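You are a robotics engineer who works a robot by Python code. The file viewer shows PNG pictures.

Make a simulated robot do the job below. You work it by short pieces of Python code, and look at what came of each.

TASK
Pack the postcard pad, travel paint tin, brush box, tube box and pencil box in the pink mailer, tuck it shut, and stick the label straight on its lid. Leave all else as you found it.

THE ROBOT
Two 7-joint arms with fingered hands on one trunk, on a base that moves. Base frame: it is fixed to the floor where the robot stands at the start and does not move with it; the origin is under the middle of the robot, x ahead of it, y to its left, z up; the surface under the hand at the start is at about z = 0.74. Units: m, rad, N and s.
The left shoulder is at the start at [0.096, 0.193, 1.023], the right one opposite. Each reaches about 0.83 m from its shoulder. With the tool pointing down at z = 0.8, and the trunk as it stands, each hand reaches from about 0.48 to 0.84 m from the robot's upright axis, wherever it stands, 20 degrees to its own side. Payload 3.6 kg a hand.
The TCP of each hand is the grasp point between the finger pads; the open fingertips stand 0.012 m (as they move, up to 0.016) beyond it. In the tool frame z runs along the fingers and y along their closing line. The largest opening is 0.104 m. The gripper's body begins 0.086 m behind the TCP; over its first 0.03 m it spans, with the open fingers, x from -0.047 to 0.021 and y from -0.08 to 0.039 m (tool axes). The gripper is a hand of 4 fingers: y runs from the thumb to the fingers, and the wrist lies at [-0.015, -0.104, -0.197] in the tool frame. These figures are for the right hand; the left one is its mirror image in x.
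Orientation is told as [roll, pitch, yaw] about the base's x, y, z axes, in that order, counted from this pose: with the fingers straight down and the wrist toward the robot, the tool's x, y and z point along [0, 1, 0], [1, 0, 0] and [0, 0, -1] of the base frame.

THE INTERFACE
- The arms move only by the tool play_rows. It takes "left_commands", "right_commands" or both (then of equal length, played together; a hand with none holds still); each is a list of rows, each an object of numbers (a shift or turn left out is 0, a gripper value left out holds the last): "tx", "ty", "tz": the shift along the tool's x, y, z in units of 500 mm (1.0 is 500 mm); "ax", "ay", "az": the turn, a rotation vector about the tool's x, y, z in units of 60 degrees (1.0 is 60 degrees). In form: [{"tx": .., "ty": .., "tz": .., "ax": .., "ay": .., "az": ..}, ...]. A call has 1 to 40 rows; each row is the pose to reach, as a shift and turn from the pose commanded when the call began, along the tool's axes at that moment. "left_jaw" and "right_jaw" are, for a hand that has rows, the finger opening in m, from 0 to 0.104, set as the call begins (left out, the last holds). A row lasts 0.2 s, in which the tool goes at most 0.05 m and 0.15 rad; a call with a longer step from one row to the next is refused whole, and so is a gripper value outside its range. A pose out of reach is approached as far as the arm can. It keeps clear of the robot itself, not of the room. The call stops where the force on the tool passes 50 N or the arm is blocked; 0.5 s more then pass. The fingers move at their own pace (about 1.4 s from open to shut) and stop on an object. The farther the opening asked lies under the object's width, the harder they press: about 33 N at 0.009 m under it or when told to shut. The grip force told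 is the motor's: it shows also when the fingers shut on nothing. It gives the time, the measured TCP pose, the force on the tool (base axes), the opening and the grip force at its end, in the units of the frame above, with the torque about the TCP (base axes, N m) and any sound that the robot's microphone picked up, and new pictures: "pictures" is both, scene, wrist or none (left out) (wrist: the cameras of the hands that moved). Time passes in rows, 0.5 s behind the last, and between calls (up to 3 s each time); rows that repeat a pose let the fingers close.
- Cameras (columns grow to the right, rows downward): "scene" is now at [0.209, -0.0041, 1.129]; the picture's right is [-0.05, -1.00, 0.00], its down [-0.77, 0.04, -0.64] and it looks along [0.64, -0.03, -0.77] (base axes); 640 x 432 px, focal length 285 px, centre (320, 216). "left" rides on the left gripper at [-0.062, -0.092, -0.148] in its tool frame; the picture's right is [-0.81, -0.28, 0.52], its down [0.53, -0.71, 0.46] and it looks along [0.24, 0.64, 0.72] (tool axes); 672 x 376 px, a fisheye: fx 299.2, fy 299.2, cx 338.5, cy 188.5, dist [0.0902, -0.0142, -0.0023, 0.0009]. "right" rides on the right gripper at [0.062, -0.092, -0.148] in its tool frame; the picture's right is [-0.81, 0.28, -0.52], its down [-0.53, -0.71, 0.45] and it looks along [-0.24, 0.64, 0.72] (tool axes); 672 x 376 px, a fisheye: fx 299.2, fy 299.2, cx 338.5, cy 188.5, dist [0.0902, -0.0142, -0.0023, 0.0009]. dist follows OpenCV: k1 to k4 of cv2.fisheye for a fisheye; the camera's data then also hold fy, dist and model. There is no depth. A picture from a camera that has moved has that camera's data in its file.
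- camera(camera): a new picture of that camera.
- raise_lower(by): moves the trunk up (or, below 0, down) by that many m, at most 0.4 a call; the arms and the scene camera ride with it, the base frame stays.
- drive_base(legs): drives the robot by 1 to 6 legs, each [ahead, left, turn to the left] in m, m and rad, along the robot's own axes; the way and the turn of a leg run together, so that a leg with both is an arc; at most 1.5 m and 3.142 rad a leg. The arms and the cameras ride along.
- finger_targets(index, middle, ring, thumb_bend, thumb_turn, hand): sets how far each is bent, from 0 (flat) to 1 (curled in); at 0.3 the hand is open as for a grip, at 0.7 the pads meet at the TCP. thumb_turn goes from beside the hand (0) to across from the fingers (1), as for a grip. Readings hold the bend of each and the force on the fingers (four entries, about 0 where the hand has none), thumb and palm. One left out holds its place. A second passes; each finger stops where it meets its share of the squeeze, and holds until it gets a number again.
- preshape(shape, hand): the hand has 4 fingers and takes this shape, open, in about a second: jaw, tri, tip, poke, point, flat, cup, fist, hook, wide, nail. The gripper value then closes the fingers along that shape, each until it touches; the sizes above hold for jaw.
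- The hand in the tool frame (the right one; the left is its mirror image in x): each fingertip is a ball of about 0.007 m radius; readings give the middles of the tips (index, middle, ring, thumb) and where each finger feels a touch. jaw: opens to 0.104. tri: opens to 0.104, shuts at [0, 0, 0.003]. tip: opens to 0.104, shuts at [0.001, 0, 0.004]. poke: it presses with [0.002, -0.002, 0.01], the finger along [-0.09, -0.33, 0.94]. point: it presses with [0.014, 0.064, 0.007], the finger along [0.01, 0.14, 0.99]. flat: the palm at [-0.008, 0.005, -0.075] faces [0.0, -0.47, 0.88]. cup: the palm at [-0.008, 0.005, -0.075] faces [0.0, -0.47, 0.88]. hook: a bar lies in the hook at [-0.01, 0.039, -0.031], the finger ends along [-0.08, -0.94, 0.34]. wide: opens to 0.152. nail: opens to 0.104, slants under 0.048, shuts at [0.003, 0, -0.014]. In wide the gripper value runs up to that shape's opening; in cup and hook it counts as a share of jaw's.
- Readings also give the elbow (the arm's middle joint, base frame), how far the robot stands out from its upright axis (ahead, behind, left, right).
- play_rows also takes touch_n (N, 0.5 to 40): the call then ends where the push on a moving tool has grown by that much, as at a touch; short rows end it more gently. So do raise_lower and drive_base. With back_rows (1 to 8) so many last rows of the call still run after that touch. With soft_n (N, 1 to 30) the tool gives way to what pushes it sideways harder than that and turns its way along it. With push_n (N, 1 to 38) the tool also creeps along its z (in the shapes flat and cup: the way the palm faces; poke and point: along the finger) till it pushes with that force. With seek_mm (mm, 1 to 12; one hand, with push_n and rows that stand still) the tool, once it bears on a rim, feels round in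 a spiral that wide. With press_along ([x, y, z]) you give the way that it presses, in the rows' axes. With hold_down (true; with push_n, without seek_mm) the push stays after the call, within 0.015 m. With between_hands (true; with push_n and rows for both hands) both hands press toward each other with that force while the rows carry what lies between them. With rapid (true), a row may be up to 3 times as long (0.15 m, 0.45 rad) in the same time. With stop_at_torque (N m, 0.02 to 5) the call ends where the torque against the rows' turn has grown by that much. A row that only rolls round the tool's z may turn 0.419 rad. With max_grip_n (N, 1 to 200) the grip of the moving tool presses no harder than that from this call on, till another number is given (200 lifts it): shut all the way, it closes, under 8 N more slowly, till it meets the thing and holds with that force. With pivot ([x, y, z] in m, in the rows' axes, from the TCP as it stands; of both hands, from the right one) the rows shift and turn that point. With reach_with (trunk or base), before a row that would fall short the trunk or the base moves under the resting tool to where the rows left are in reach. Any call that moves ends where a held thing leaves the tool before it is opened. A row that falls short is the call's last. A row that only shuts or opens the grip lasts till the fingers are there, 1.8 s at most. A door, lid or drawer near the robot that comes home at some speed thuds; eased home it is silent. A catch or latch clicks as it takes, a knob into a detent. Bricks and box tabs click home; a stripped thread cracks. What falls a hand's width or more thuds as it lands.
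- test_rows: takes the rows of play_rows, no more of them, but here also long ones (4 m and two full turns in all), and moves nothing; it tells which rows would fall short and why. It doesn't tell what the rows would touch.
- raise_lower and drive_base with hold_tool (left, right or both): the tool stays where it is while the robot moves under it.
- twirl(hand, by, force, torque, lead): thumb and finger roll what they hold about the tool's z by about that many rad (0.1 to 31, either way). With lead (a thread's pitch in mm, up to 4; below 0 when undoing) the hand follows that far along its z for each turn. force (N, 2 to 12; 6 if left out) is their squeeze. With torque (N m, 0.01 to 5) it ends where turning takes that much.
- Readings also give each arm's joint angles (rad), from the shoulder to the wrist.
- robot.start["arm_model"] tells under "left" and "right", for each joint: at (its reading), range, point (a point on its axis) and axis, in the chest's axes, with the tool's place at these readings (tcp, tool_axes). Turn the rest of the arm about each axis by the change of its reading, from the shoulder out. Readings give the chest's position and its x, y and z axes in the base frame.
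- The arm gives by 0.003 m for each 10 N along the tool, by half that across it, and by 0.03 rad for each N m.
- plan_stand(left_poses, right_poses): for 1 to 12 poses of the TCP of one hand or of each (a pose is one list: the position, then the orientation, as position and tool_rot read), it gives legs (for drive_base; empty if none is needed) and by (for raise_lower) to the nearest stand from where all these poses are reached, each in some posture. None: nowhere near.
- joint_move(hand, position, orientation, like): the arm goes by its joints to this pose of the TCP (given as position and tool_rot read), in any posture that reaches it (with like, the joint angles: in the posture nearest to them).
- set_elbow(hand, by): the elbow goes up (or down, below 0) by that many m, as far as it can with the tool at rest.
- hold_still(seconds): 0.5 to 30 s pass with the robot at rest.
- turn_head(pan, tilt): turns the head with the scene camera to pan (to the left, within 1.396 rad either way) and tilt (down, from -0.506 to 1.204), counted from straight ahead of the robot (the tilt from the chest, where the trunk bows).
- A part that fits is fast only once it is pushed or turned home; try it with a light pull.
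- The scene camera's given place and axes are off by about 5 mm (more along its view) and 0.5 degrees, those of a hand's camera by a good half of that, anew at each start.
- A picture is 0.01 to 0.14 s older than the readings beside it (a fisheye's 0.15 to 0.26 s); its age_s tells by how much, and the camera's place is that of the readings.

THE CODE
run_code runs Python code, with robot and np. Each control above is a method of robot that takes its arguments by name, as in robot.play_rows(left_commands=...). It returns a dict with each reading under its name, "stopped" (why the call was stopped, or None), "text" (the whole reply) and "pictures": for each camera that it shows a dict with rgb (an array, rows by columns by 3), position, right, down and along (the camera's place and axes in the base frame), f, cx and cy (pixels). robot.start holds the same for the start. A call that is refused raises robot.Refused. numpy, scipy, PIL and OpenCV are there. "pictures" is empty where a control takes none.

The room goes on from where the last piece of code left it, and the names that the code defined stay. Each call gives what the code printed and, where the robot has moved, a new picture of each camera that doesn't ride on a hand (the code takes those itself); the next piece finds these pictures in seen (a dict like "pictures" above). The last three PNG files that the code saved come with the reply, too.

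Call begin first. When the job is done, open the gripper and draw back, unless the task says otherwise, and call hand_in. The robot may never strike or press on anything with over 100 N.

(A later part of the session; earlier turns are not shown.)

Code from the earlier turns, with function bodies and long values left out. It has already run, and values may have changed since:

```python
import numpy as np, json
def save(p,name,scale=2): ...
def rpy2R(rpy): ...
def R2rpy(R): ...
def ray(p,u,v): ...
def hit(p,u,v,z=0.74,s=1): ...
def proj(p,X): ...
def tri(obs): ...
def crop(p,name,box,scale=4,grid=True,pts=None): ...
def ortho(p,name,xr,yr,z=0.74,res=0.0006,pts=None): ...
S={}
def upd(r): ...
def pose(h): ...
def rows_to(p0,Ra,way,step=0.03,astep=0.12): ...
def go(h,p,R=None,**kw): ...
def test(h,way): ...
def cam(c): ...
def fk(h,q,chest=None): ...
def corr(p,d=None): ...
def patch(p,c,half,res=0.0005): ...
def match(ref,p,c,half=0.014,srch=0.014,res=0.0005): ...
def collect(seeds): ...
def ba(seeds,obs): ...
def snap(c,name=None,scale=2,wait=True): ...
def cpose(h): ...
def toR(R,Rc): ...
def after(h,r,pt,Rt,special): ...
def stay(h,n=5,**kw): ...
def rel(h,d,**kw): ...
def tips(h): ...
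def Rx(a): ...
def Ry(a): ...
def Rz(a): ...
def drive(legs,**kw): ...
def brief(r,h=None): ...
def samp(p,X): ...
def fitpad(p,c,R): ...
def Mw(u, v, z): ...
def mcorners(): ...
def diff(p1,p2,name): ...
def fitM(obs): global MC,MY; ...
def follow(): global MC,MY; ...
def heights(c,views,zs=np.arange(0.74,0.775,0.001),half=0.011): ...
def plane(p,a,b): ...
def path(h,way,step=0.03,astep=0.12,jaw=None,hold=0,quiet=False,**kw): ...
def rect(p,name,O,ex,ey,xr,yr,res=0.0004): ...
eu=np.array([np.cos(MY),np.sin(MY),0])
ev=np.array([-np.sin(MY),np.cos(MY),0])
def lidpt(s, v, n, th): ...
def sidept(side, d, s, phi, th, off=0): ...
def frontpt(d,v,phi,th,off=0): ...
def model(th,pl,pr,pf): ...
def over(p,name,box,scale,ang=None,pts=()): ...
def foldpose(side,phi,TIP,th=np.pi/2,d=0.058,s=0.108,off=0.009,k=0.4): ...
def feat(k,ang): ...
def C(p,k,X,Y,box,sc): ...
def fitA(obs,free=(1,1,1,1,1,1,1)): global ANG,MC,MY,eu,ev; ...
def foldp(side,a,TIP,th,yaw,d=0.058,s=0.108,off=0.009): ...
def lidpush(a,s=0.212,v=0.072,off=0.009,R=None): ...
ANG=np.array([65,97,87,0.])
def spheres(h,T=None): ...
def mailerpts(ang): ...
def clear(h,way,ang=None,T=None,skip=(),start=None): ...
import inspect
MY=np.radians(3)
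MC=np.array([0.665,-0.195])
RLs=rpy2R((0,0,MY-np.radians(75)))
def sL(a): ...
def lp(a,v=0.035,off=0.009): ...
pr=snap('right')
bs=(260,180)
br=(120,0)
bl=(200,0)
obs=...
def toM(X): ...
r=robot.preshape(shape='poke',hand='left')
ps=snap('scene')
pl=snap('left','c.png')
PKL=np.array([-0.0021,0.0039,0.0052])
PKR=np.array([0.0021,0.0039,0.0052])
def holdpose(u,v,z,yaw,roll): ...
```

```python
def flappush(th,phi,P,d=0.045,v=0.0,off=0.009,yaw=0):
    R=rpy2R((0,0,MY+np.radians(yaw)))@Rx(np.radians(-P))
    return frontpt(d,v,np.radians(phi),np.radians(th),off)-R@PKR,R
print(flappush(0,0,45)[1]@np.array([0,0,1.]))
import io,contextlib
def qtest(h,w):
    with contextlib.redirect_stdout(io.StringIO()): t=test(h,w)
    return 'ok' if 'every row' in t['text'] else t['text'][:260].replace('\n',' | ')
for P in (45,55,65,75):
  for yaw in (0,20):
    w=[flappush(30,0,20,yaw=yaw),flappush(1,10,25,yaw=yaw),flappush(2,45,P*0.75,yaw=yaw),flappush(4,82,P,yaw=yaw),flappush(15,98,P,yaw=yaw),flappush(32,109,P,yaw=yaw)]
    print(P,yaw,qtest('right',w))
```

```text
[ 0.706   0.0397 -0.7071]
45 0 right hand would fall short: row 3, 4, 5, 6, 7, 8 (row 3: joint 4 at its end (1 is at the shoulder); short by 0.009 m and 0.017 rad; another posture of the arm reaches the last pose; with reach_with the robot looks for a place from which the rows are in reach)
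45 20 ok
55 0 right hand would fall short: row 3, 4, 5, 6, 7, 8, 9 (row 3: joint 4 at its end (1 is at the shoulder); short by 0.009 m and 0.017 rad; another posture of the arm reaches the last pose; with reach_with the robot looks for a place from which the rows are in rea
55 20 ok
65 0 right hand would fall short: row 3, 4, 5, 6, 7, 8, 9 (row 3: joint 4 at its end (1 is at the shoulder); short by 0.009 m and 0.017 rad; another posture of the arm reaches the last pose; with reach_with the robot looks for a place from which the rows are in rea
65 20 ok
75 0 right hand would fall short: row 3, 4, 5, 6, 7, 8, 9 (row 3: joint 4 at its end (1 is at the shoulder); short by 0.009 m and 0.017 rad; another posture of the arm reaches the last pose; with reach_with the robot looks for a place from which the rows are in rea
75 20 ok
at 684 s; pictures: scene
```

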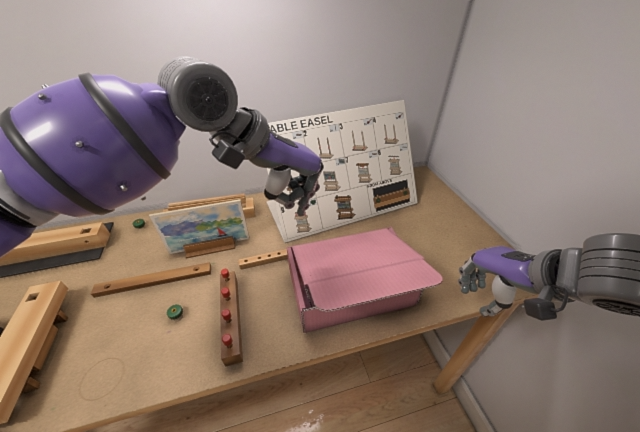

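```python
r=robot.preshape(shape='poke',hand='right'); brief(r,'right'); print(S['right_fingertips'])
w=[holdpose(0.075,0.02,0.90,-80,6),holdpose(0.075,0.02,0.845,-80,6)]
c=clear('left',w)
if c>0.004: path('left',w,step=0.02,hold=1)
p,R=cpose('right')
f0=flappush(26,0,15,yaw=20)
w=[(np.array([p[0],p[1],f0[0][2]+0.005]),R),f0]
c=clear('right',w); q=qtest('right',w); print(q)
if c>0.004 and q=='ok': path('right',w,step=0.025,hold=1)
pl=snap('left'); pr=snap('right'); ps=snap('scene')
over(pl,'a.png',(240,120,480,340),4,ANG,pts=[Mw(0.075,0.02,0.8255),pose('left')[0]+pose('left')[1]@PKL]); save(pr,'b.png',2); print(toM(pose('left')[0]+pose('left')[1]@np.array(S['left_fingertips'][0])),S['right_elbow'],S['stands out'])
```

```text
right p [0.5241, -0.3779, 0.8505] rpy [0.0, -0.004, 0.055] F [0.2, -0.1, 0.0] open 0.0001 grip 0.0 [0.0, 0.0, 0.0, 0.0, 0.0, 0.0]
[[0.0021, 0.006, 0.0048], [-0.0091, -0.0028, -0.0455], [-0.0248, -0.0068, -0.0505], [0.0101, 0.0011, -0.0379]]
clearance left [(0.0624, 'tip0', 'lid', 1.0), (0.0112, 'tip0', 'lid', 1.0)]
left p [0.738, -0.1644, 0.8484] rpy [0.0, -0.104, -1.339] F [0.1, 0.2, 0.4] open 0.0001 grip 0.0 [0.0, 0.0, 0.0, 0.0, 0.0, 0.0]
clearance right [(0.0487, 'f0', 'front', 0.0), (0.0082, 'tip0', 'front', 0.38)]
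ok
right p [0.5603, -0.2025, 0.9237] rpy [0.0, -0.264, 0.409] F [-0.3, 0.4, 0.3] open 0.0001 grip 0.2 [0.1, 0.0, 0.1, 0.1, 0.0, 0.1]
[0.0731 0.024  0.8461] [0.2798, -0.5253, 1.1085] [0.661, 0.26, 0.26, 0.555]
at 692 s; pictures: scene, a.png, b.png
```

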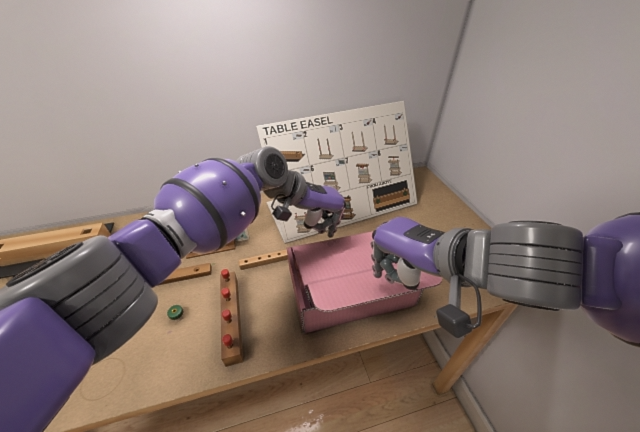

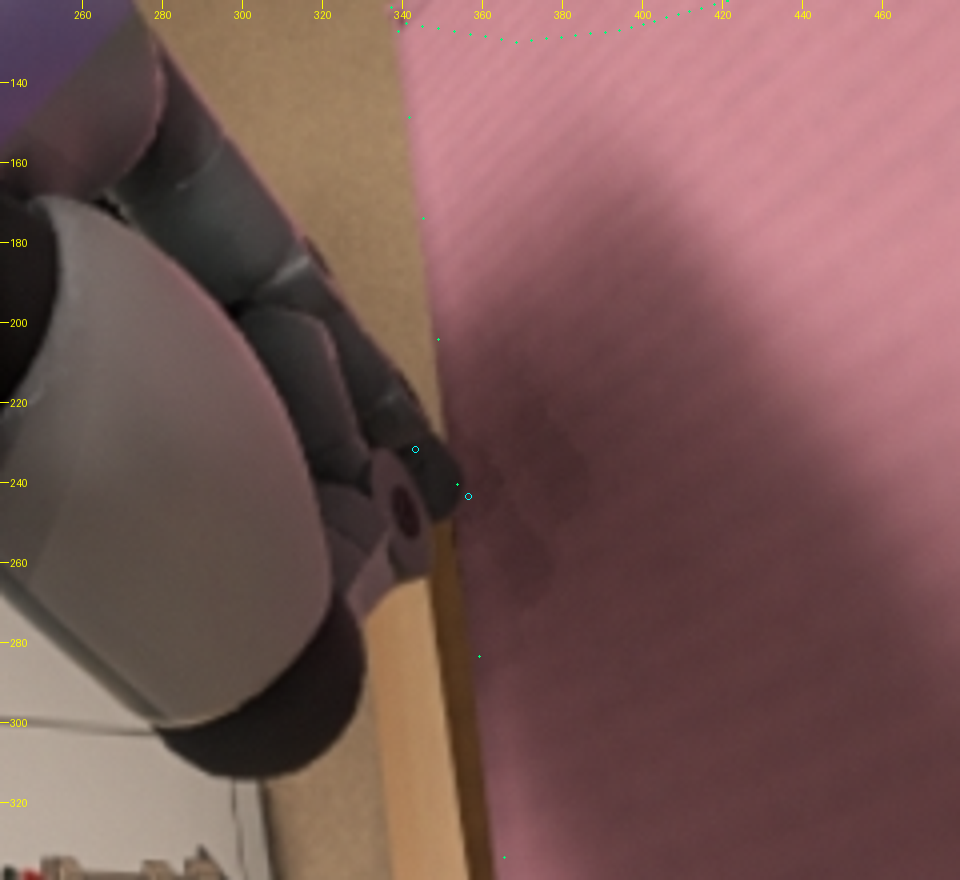

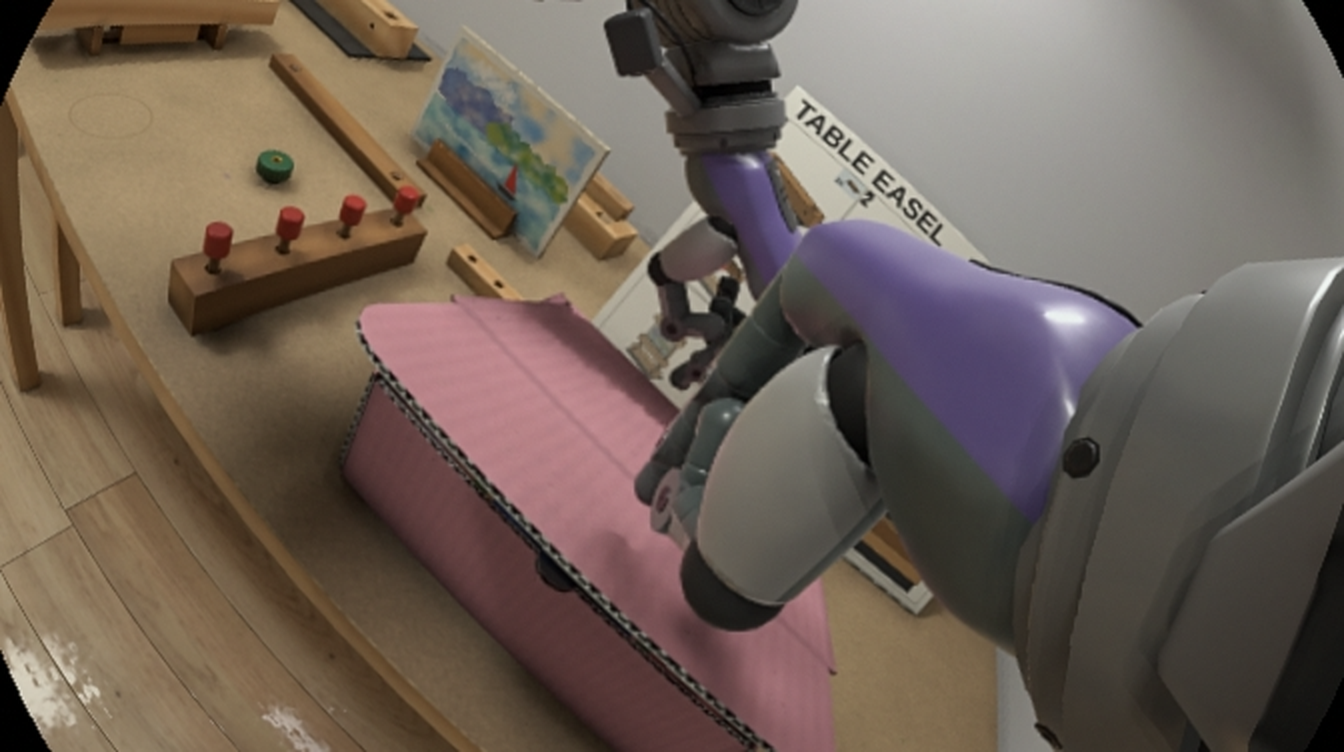

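```python
PKL=np.array(S['left_fingertips'][0]); PKR=np.array(S['right_fingertips'][0]); print(PKL,PKR)
w=[holdpose(0.0755,0.02,0.838,-80,6)]
path('left',w,step=0.005,hold=2,touch_n=3)
p,R=cpose('left')
r=stay('left',10,push_n=7,hold_down=True,press_along=list(R.T@np.array([0,0,-1.])))
def tipM(h,i=0): p,R=pose(h); return toM(p+R@np.array(S[h+'_fingertips'][i]))
print(tipM('left'),S['left_fingertips'][0],S.get('left_touch'))
pl=snap('left'); 
over(pl,'a.png',(240,120,480,340),4,ANG,pts=[Mw(0.075,0.02,0.8255)])
print(S['left_force'],S['left_mean force'],S.get('left_still pressing with'))
```

```text
[-0.0025  0.0003  0.0024] [0.0028 0.001  0.0033]
left p [0.7401, -0.1675, 0.8391] rpy [-0.002, -0.104, -1.34] F [-0.3, 0.4, -0.3] open 0.0001 grip 0.0 [0.0, 0.0, 0.0, 0.1, 0.0, 0.0]
left p [0.741, -0.168, 0.8371] rpy [-0.002, -0.109, -1.338] F [0.6, 2.6, 7.7] open 0.0001 grip 0.0 [7.6, 0.1, 0.0, 0.1, 0.1, 0.0]
[0.0768 0.0199 0.835 ] [-0.002, 0.0009, 0.0022] [[-0.0055, 0.0048, 0.0105], None, None, None]
[0.8, 3.2, 6.7] [0.04, 1.71, 7.92] 7
at 696 s; pictures: scene, a.png
```

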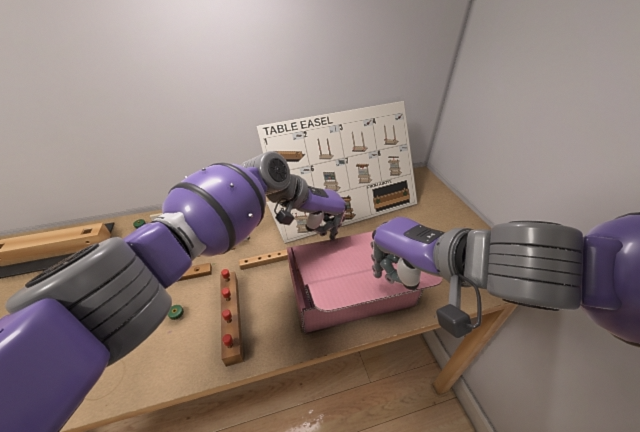

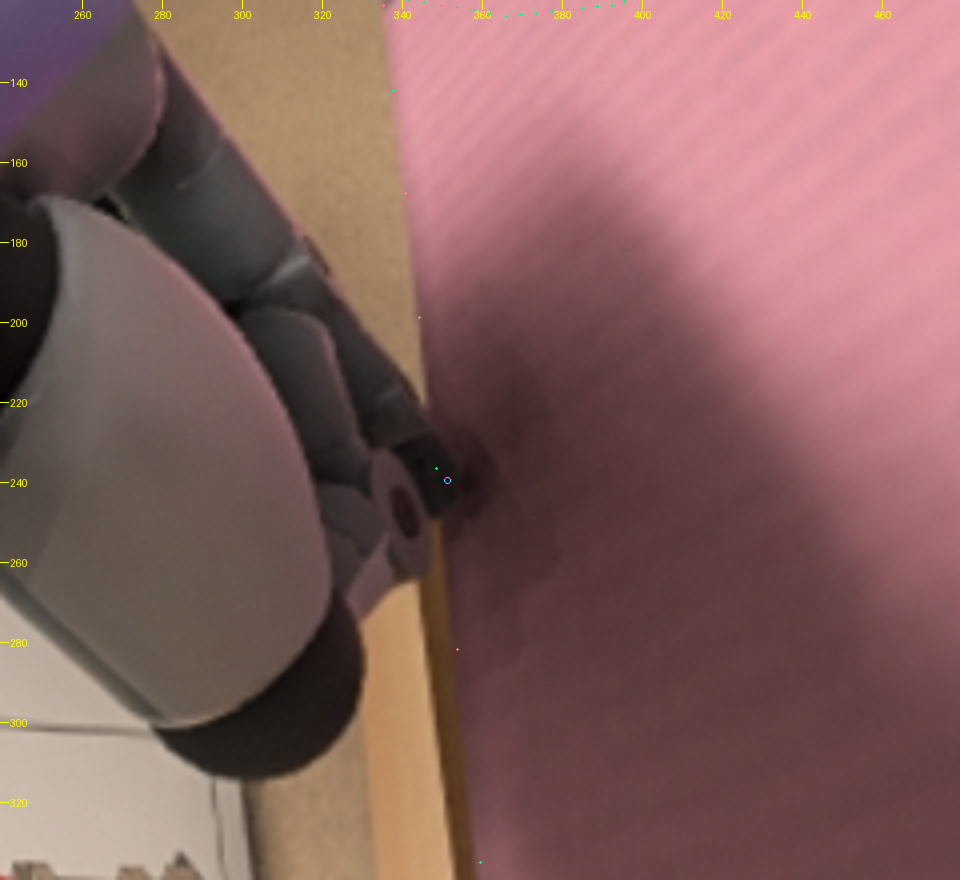

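```python
def fp(th,phi,d=0.045,**k): return flappush(th,phi,float(np.interp(phi-th,[0,20,80],[15,20,58])),d=d,yaw=20,off=0.0095,**k)
seq=[(20,2),(14,3),(8,4),(2,6),(0.5,12),(0.7,20),(1,30),(1.3,40)]
seq2=[(2,50),(2.5,60),(4,72),(7,82),(12,88),(18,93),(24,97),(29,99),(32,103),(32,109),(24,104)]
print(qtest('right',[fp(*a) for a in seq+seq2]))
for a in [(1.3,40),(4,72),(12,88),(32,109),(24,104)]:
    w=fp(*a); clear('right',[w],ang=[a[0],97,88,a[1]],skip=('tip0',),start=w)
    P,rad,nm=spheres('right'); W=w[0]+P@w[1].T; k=(W[:,2]-rad).argmin(); print('  lowest',nm[k],W[k].round(3),rad[k])
r=path('right',[fp(*a) for a in seq],step=0.008,hold=3,touch_n=8)
print(S['right_mean force'],S.get('right_touch'),tipM('right'),tipM('left'),S['left_force'])
pr=snap('right'); pl=snap('left'); ANG[0]=1.3; ANG[3]=40
over(pr,'a.png',(100,60,480,376),2.8,ANG); over(pl,'b.png',(300,0,672,376),2.4,ANG)
```

```text
ok
clearance right [(0.0095, 'f0', 'front', 0.0)]
  lowest tip0 [ 0.545 -0.2    0.807] 0.008
clearance right [(0.0077, 'f0', 'front', 1.0)]
  lowest wrist [ 0.349 -0.31   0.843] 0.062
clearance right [(0.0072, 'f0', 'front', 1.0)]
  lowest wrist [ 0.355 -0.311  0.84 ] 0.062
clearance right [(0.0071, 'f0', 'front', 1.0)]
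  lowest wrist [ 0.375 -0.31   0.887] 0.062
clearance right [(0.0069, 'f0', 'front', 1.0)]
  lowest wrist [ 0.367 -0.31   0.859] 0.062
right p [0.5413, -0.2039, 0.8259] rpy [0.003, -0.381, 0.405] F [-0.9, 0.1, 4.9] open 0.0001 grip 0.1 [5.0, 0.0, 0.0, 0.0, 0.0, 0.1]
   >> ["stopped in row 17 (right hand): the force on the tool changed by as much as was asked; the commanded pose now lies on the row's line, as far along as the tool got"]
[-0.13, 0.08, 0.01] [[0.0049, 0.0032, 0.0116], None, None, None] [-0.1218  0.0001  0.8232] [0.0751 0.0197 0.8325] [0.0, 1.5, 6.4]
at 702 s; pictures: scene, a.png, b.png
```

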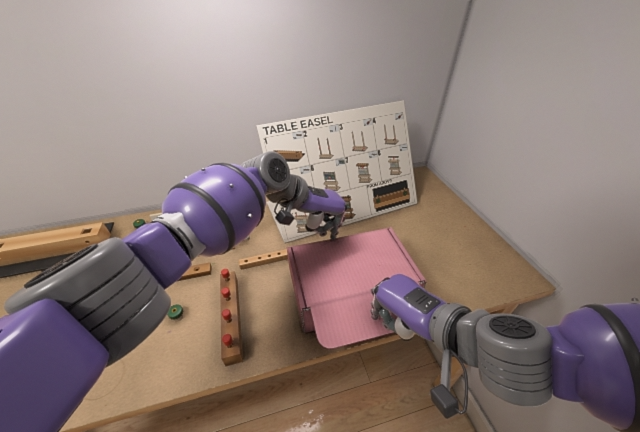

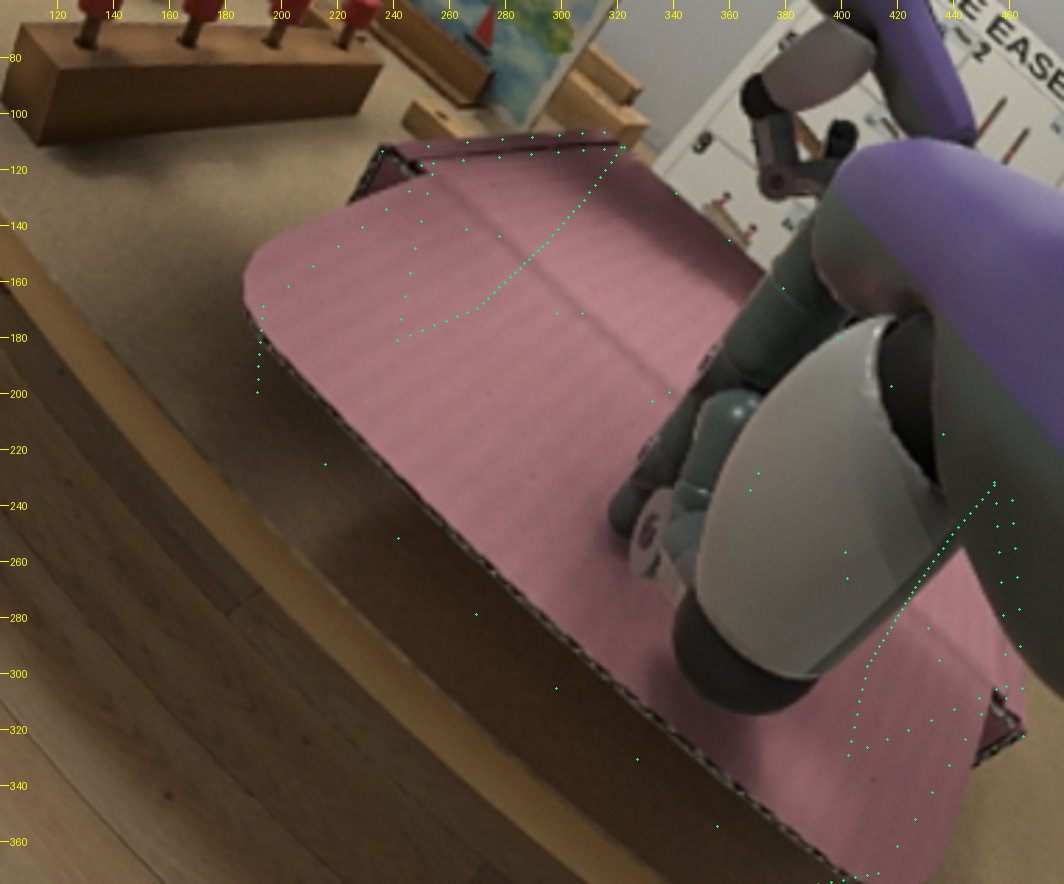

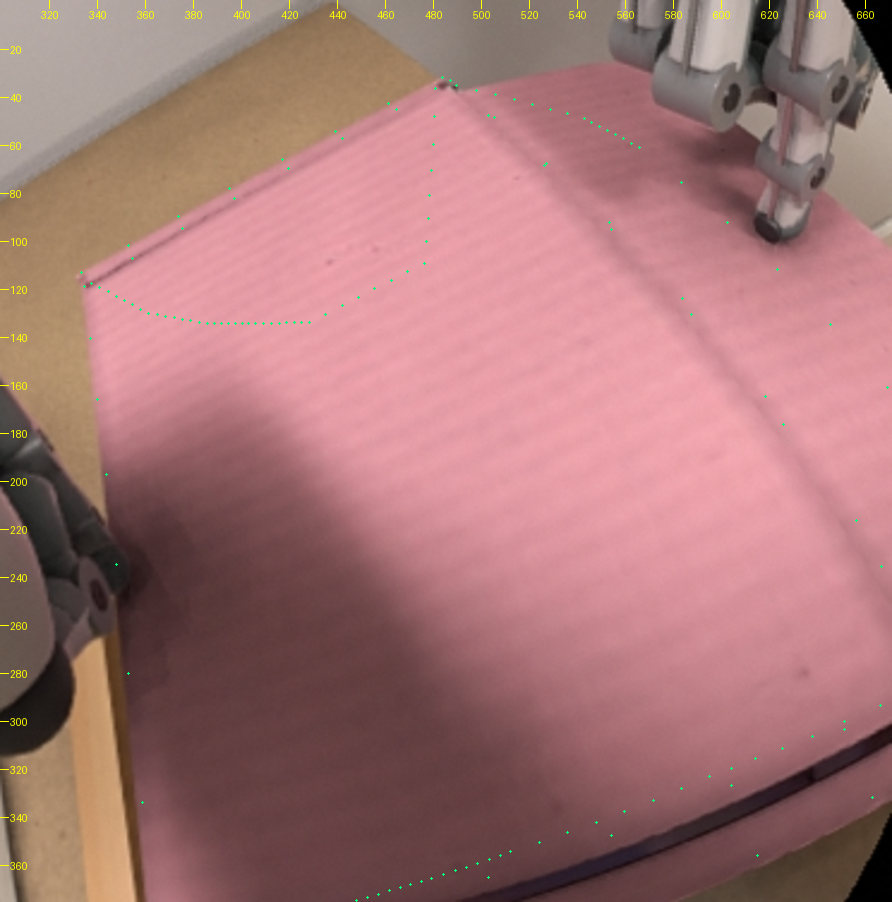

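```python
def fm(h,t=0.5):
    r=robot.hold_still(seconds=t); upd(r); F=np.array(r[h+'_mean force']); return np.array([F@eu,F@ev,F[2]]).round(1)
for a in [(0.7,22),(1,30),(1.3,40)]:
    r=path('right',[fp(*a)],step=0.004,hold=1,touch_n=8,quiet=True)
    print(a,'F',fm('right'),'tipR',tipM('right'),'tipL',tipM('left'),np.round(S['left_mean force'],1))
    if r['stopped']: break
pr=snap('right'); pl=snap('left'); ANG[0]=1.3; ANG[3]=40
over(pr,'a.png',(100,60,480,376),2.8,ANG); over(pl,'b.png',(300,0,672,376),2.4,ANG)
```

```text
(0.7, 22) F [-0.5 -1.6  7.5] tipR [-0.1228  0.0002  0.8212] tipL [0.0752 0.0194 0.8325] [-0.6  2.   6.2]
(1, 30) F [-0.5  0.1  8.1] tipR [-0.1234 -0.0012  0.8147] tipL [0.0752 0.0194 0.8325] [-0.7  1.5  6.4]
(1.3, 40) F [-2.6 -1.6  6.5] tipR [-0.1206 -0.0014  0.8085] tipL [0.0753 0.0192 0.8325] [0.2 1.9 6.9]
at 708 s; pictures: scene, a.png, b.png
```

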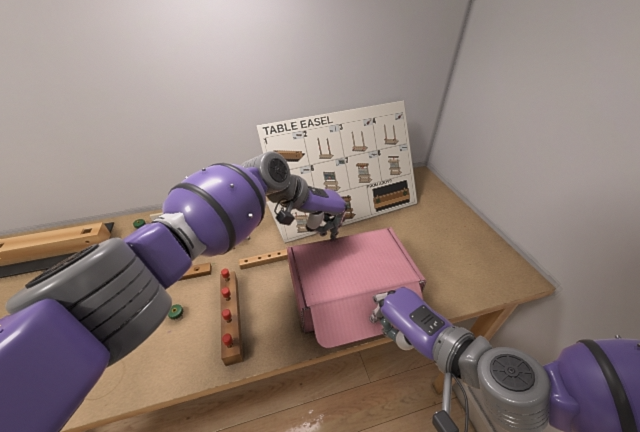

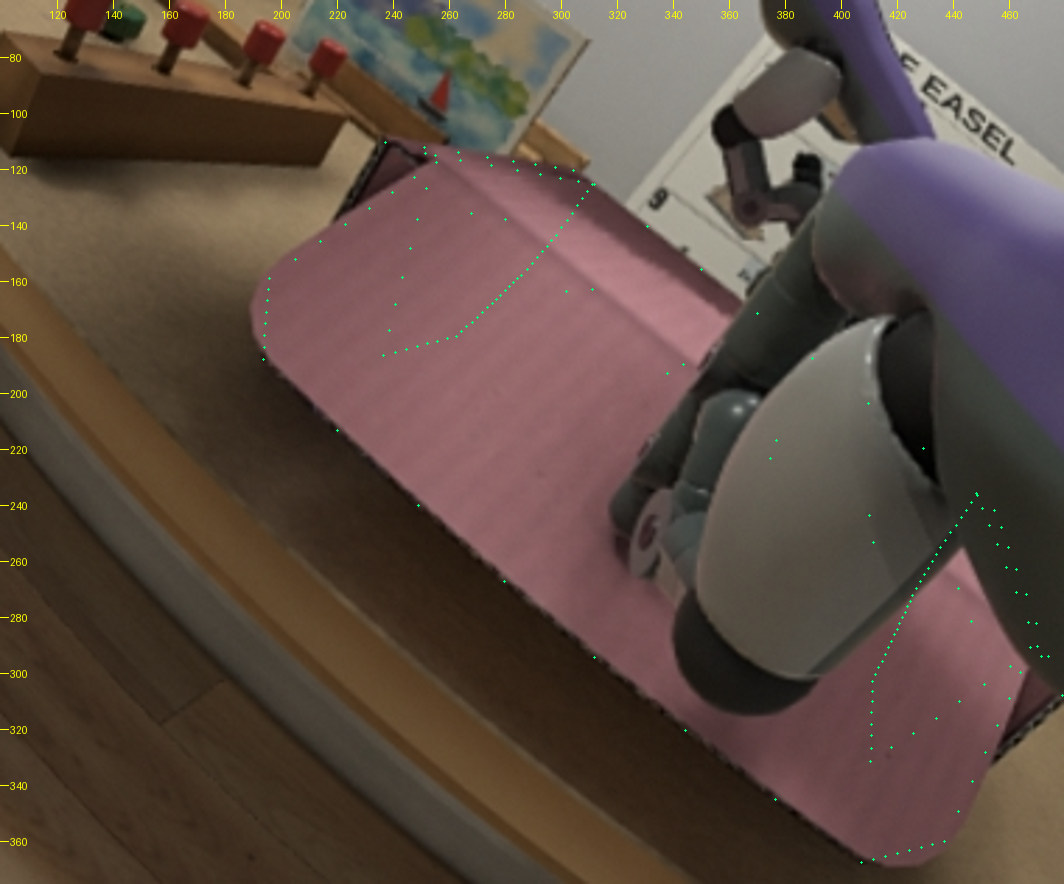

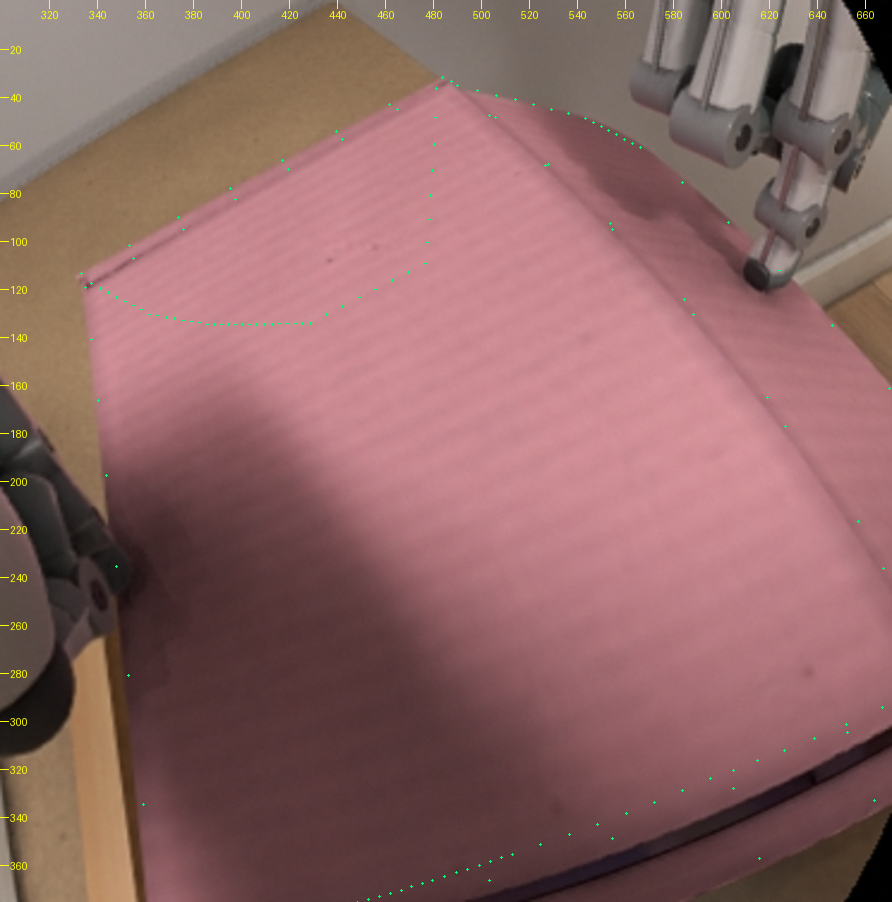

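```python
p,R=cpose('left')
r=stay('left',6,push_n=10,hold_down=True,press_along=list(R.T@np.array([0,0,-1.])))
for a in [(2.3,51),(3.2,62),(5,73),(8,83)]:
    r=path('right',[fp(*a)],step=0.004,hold=1,touch_n=6,quiet=True)
    print(a,'F',fm('right'),'tipR',tipM('right'),'cmd',toM(frontpt(0.045,0,np.radians(a[1]),np.radians(a[0]),0.0095)),'tipL',tipM('left'),np.round(S['left_mean force'],1))
    if r['stopped']: break
pr=snap('right'); pl=snap('left'); ANG[0]=a[0]; ANG[3]=a[1]
over(pr,'a.png',(100,40,500,376),2.7,ANG); over(pl,'b.png',(300,0,672,376),2.4,ANG)
```

```text
left p [0.7399, -0.1691, 0.8362] rpy [-0.003, -0.109, -1.341] F [-0.7, 0.9, 8.8] open 0.0001 grip 0.1 [9.0, 0.0, 0.0, 0.1, 0.0, 0.0]
(2.3, 51) F [-5.6 -0.7  3.7] tipR [-0.1165 -0.0002  0.8034] cmd [-0.1142  0.      0.8027] tipL [0.0759 0.017  0.8326] [0.  1.5 9.3]
(3.2, 62) F [-5.5 -1.   4. ] tipR [-0.1101  0.0008  0.7999] cmd [-0.1087  0.      0.7991] tipL [0.076  0.0168 0.8326] [ 1.7  2.2 10.3]
(5, 73) F [-10.9  -1.5   4.9] tipR [-0.1088 -0.0006  0.7983] cmd [-0.1026  0.      0.7993] tipL [0.0762 0.0168 0.8326] [3.4 0.9 9.8]
(8, 83) F [-6.5 -0.3  1.7] tipR [-0.0977  0.0007  0.8048] cmd [-0.0968 -0.      0.8046] tipL [0.0762 0.0171 0.8331] [ 2.8  0.9 10.1]
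at 717 s; pictures: scene, a.png, b.png
```

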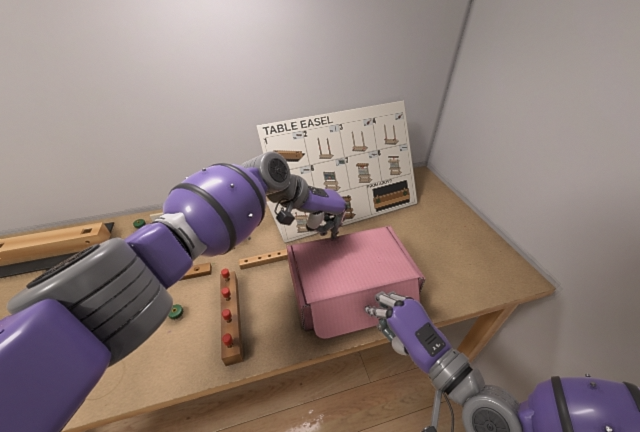

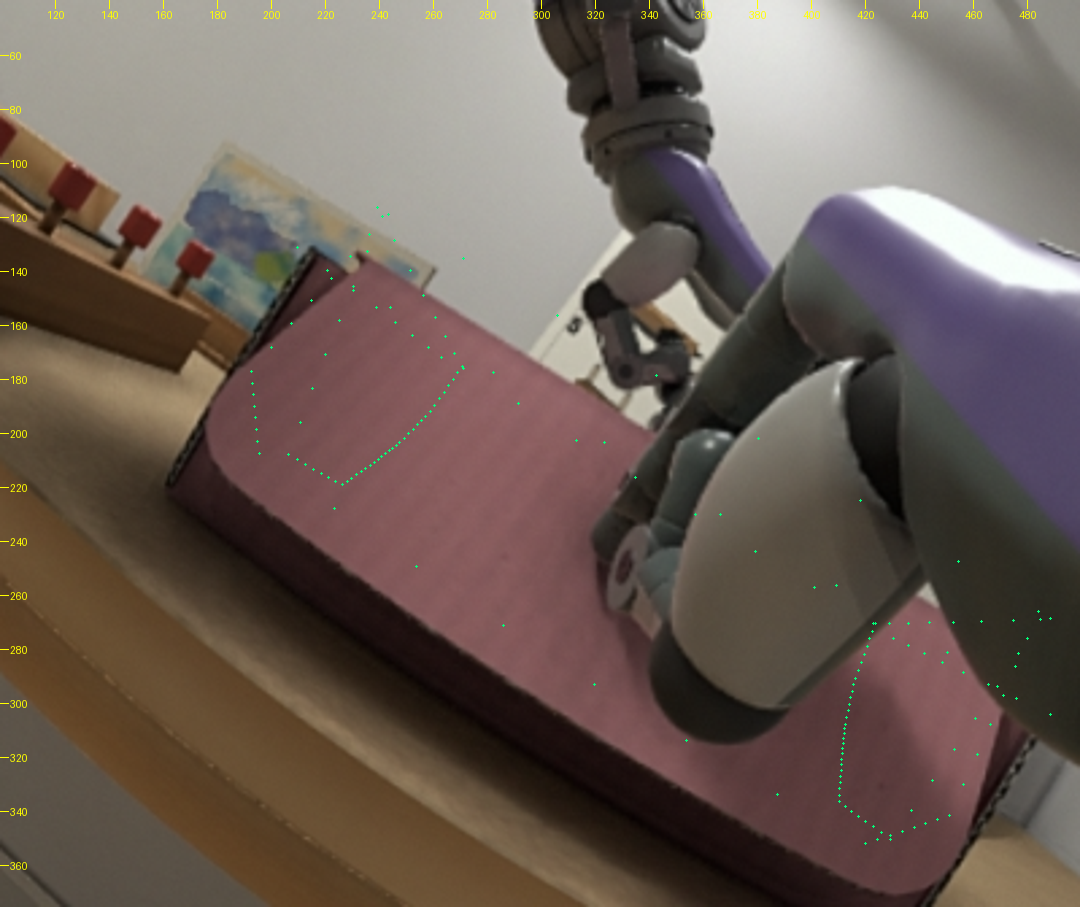

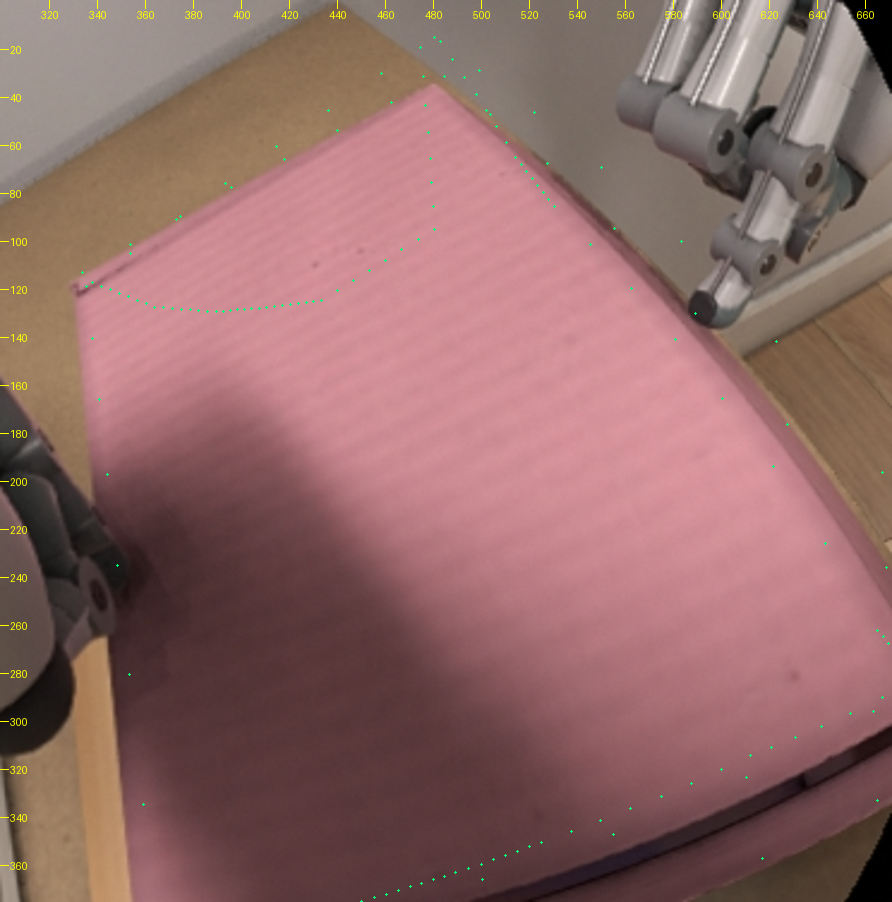

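```python
print(S['right_touch'],S['right_fingertips'][0])
br=(100,40); bl=(300,0); ps=snap('scene')
crop(ps,'c.png',(270,210,450,370),5.5)
obs=[C(pr,'FLt',312,246,br,2.7),C(pr,'FLb',166,484,br,2.7),C(pr,'Llid',358,252,br,2.7),C(pl,'BRt',70,288,bl,2.4),C(pl,'Rlid',434,84,bl,2.4)]
MC0=MC.copy(); MY0=MY
fitA(obs,free=(1,1,1,1,0,0,0))
for ph in (64,):
    ANG[3]=ph; over(pr,'a.png',(100,40,500,376),2.7,ANG)
p,R=cpose('right'); tipw=p+R@PKR
for P in (75,85,95):
  for yaw in (20,35):
    R2=rpy2R((0,0,MY+np.radians(yaw)))@Rx(np.radians(-P))
    print(P,yaw,qtest('right',[(tipw-R2@PKR,R2),flappush(12,87,P,d=0.04,yaw=yaw),flappush(32,109,P,d=0.04,yaw=yaw)]))
print(S['right_joint angles'],S['right_elbow'])
```

```text
[[-0.0038, 0.0079, 0.0093], None, None, None] [0.0022, 0.0019, 0.0043]
mailer [ 0.674  -0.1909] 2.1 lid,L,R,F [ 3.  97.2 88.  83. ] res [-2.   3.5 -0.8 -0.2 -1.  -0.2 -1.5 -1.8 -0.5 -0.3]
75 20 ok
75 35 ok
85 20 ok
85 35 ok
95 20 ok
95 35 ok
[0.642, 1.11, -1.164, 1.986, -1.62, -0.824, 2.386] [0.2296, -0.4982, 1.0046]
at 717 s; pictures: scene, c.png, a.png
```

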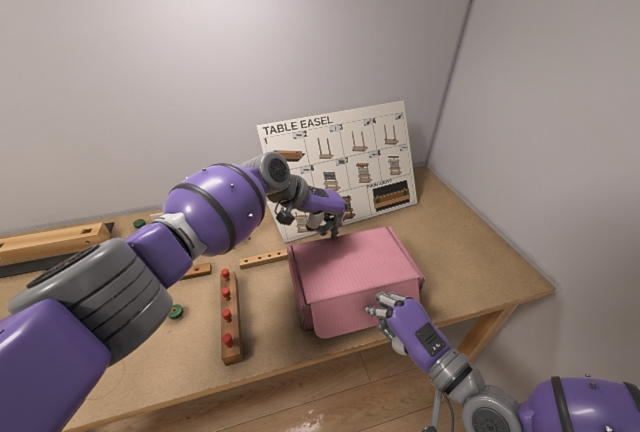

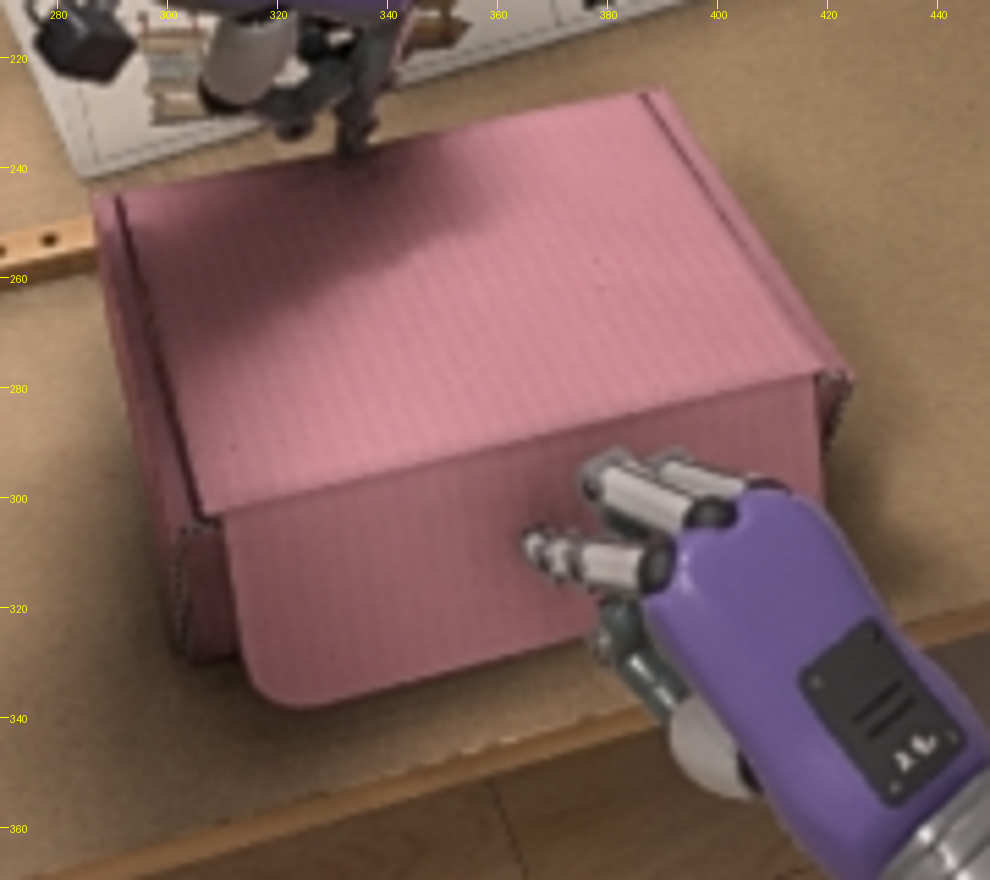

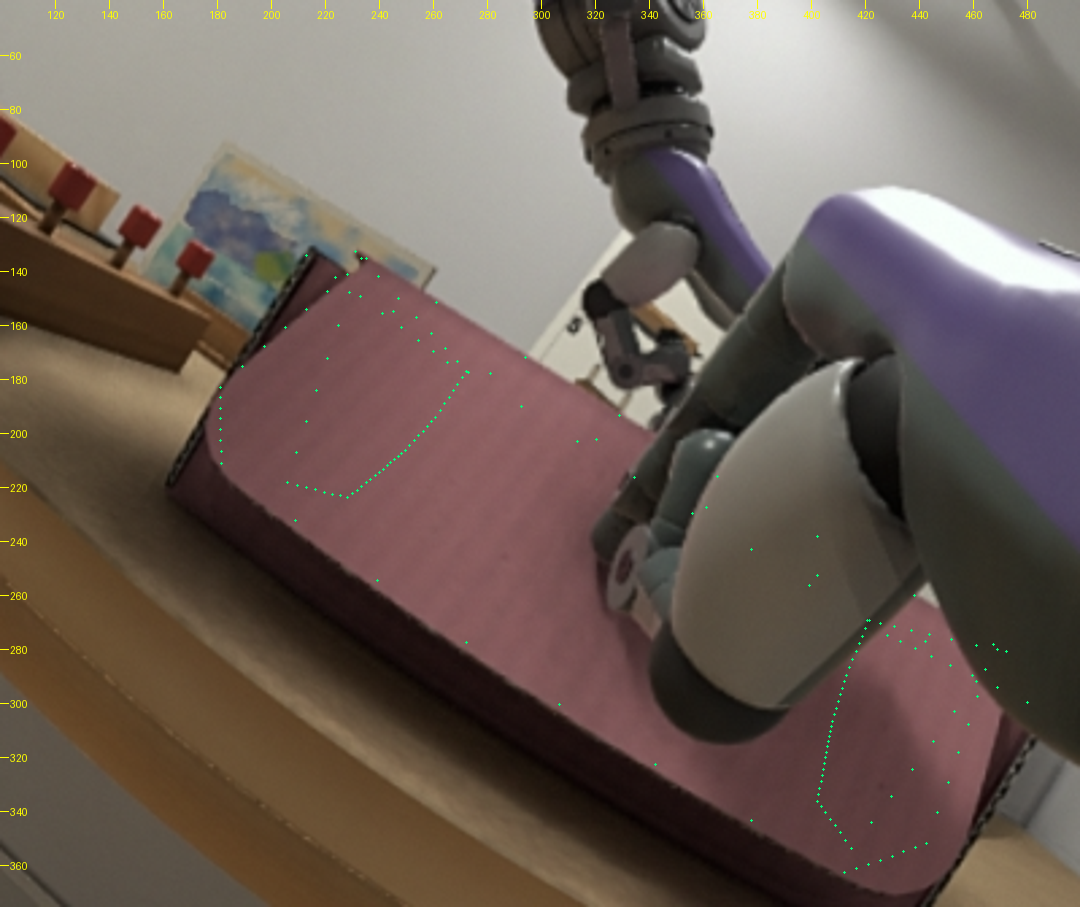

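```python
print(tipM('right'),tipM('left'))
p,R=cpose('right')
def tp(u,z,R,v=0.0): return (Mw(u,v,z)-R@PKR,R)
Rb=rpy2R((0,0,MY+np.radians(20)))@Rx(np.radians(-40))
way=[tp(-0.115,0.807,R),tp(-0.122,0.82,R),tp(-0.125,0.845,Rb),tp(-0.122,0.885,Rb),tp(-0.125,0.90,Rb)]
print(qtest('right',way))
r=path('right',way,step=0.008)
r=rel('left',(0,0,0.07),step=0.01)
ps=snap('scene'); pr=snap('right'); pl=snap('left')
ANG[0]=21; ANG[3]=42
over(ps,'c.png',(270,210,450,370),5.5,ANG); over(pr,'a.png',(100,40,500,376),2.7,ANG); over(pl,'b.png',(300,0,672,376),2.4,ANG)
```

```text
[-0.1108 -0.004   0.8043] [0.0654 0.016  0.8331]
ok
right p [0.5473, -0.2, 0.9003] rpy [-0.003, -0.695, 0.386] F [-0.4, -0.9, 0.2] open 0.0001 grip 0.2 [0.0, 0.1, 0.1, 0.1, 0.0, 0.0]
left p [0.7403, -0.1699, 0.9002] rpy [-0.003, -0.105, -1.341] F [0.4, -0.1, 0.2] open 0.0001 grip 0.0 [0.1, 0.0, 0.1, 0.1, 0.1, 0.0]
at 723 s; pictures: scene, c.png, a.png, b.png
```

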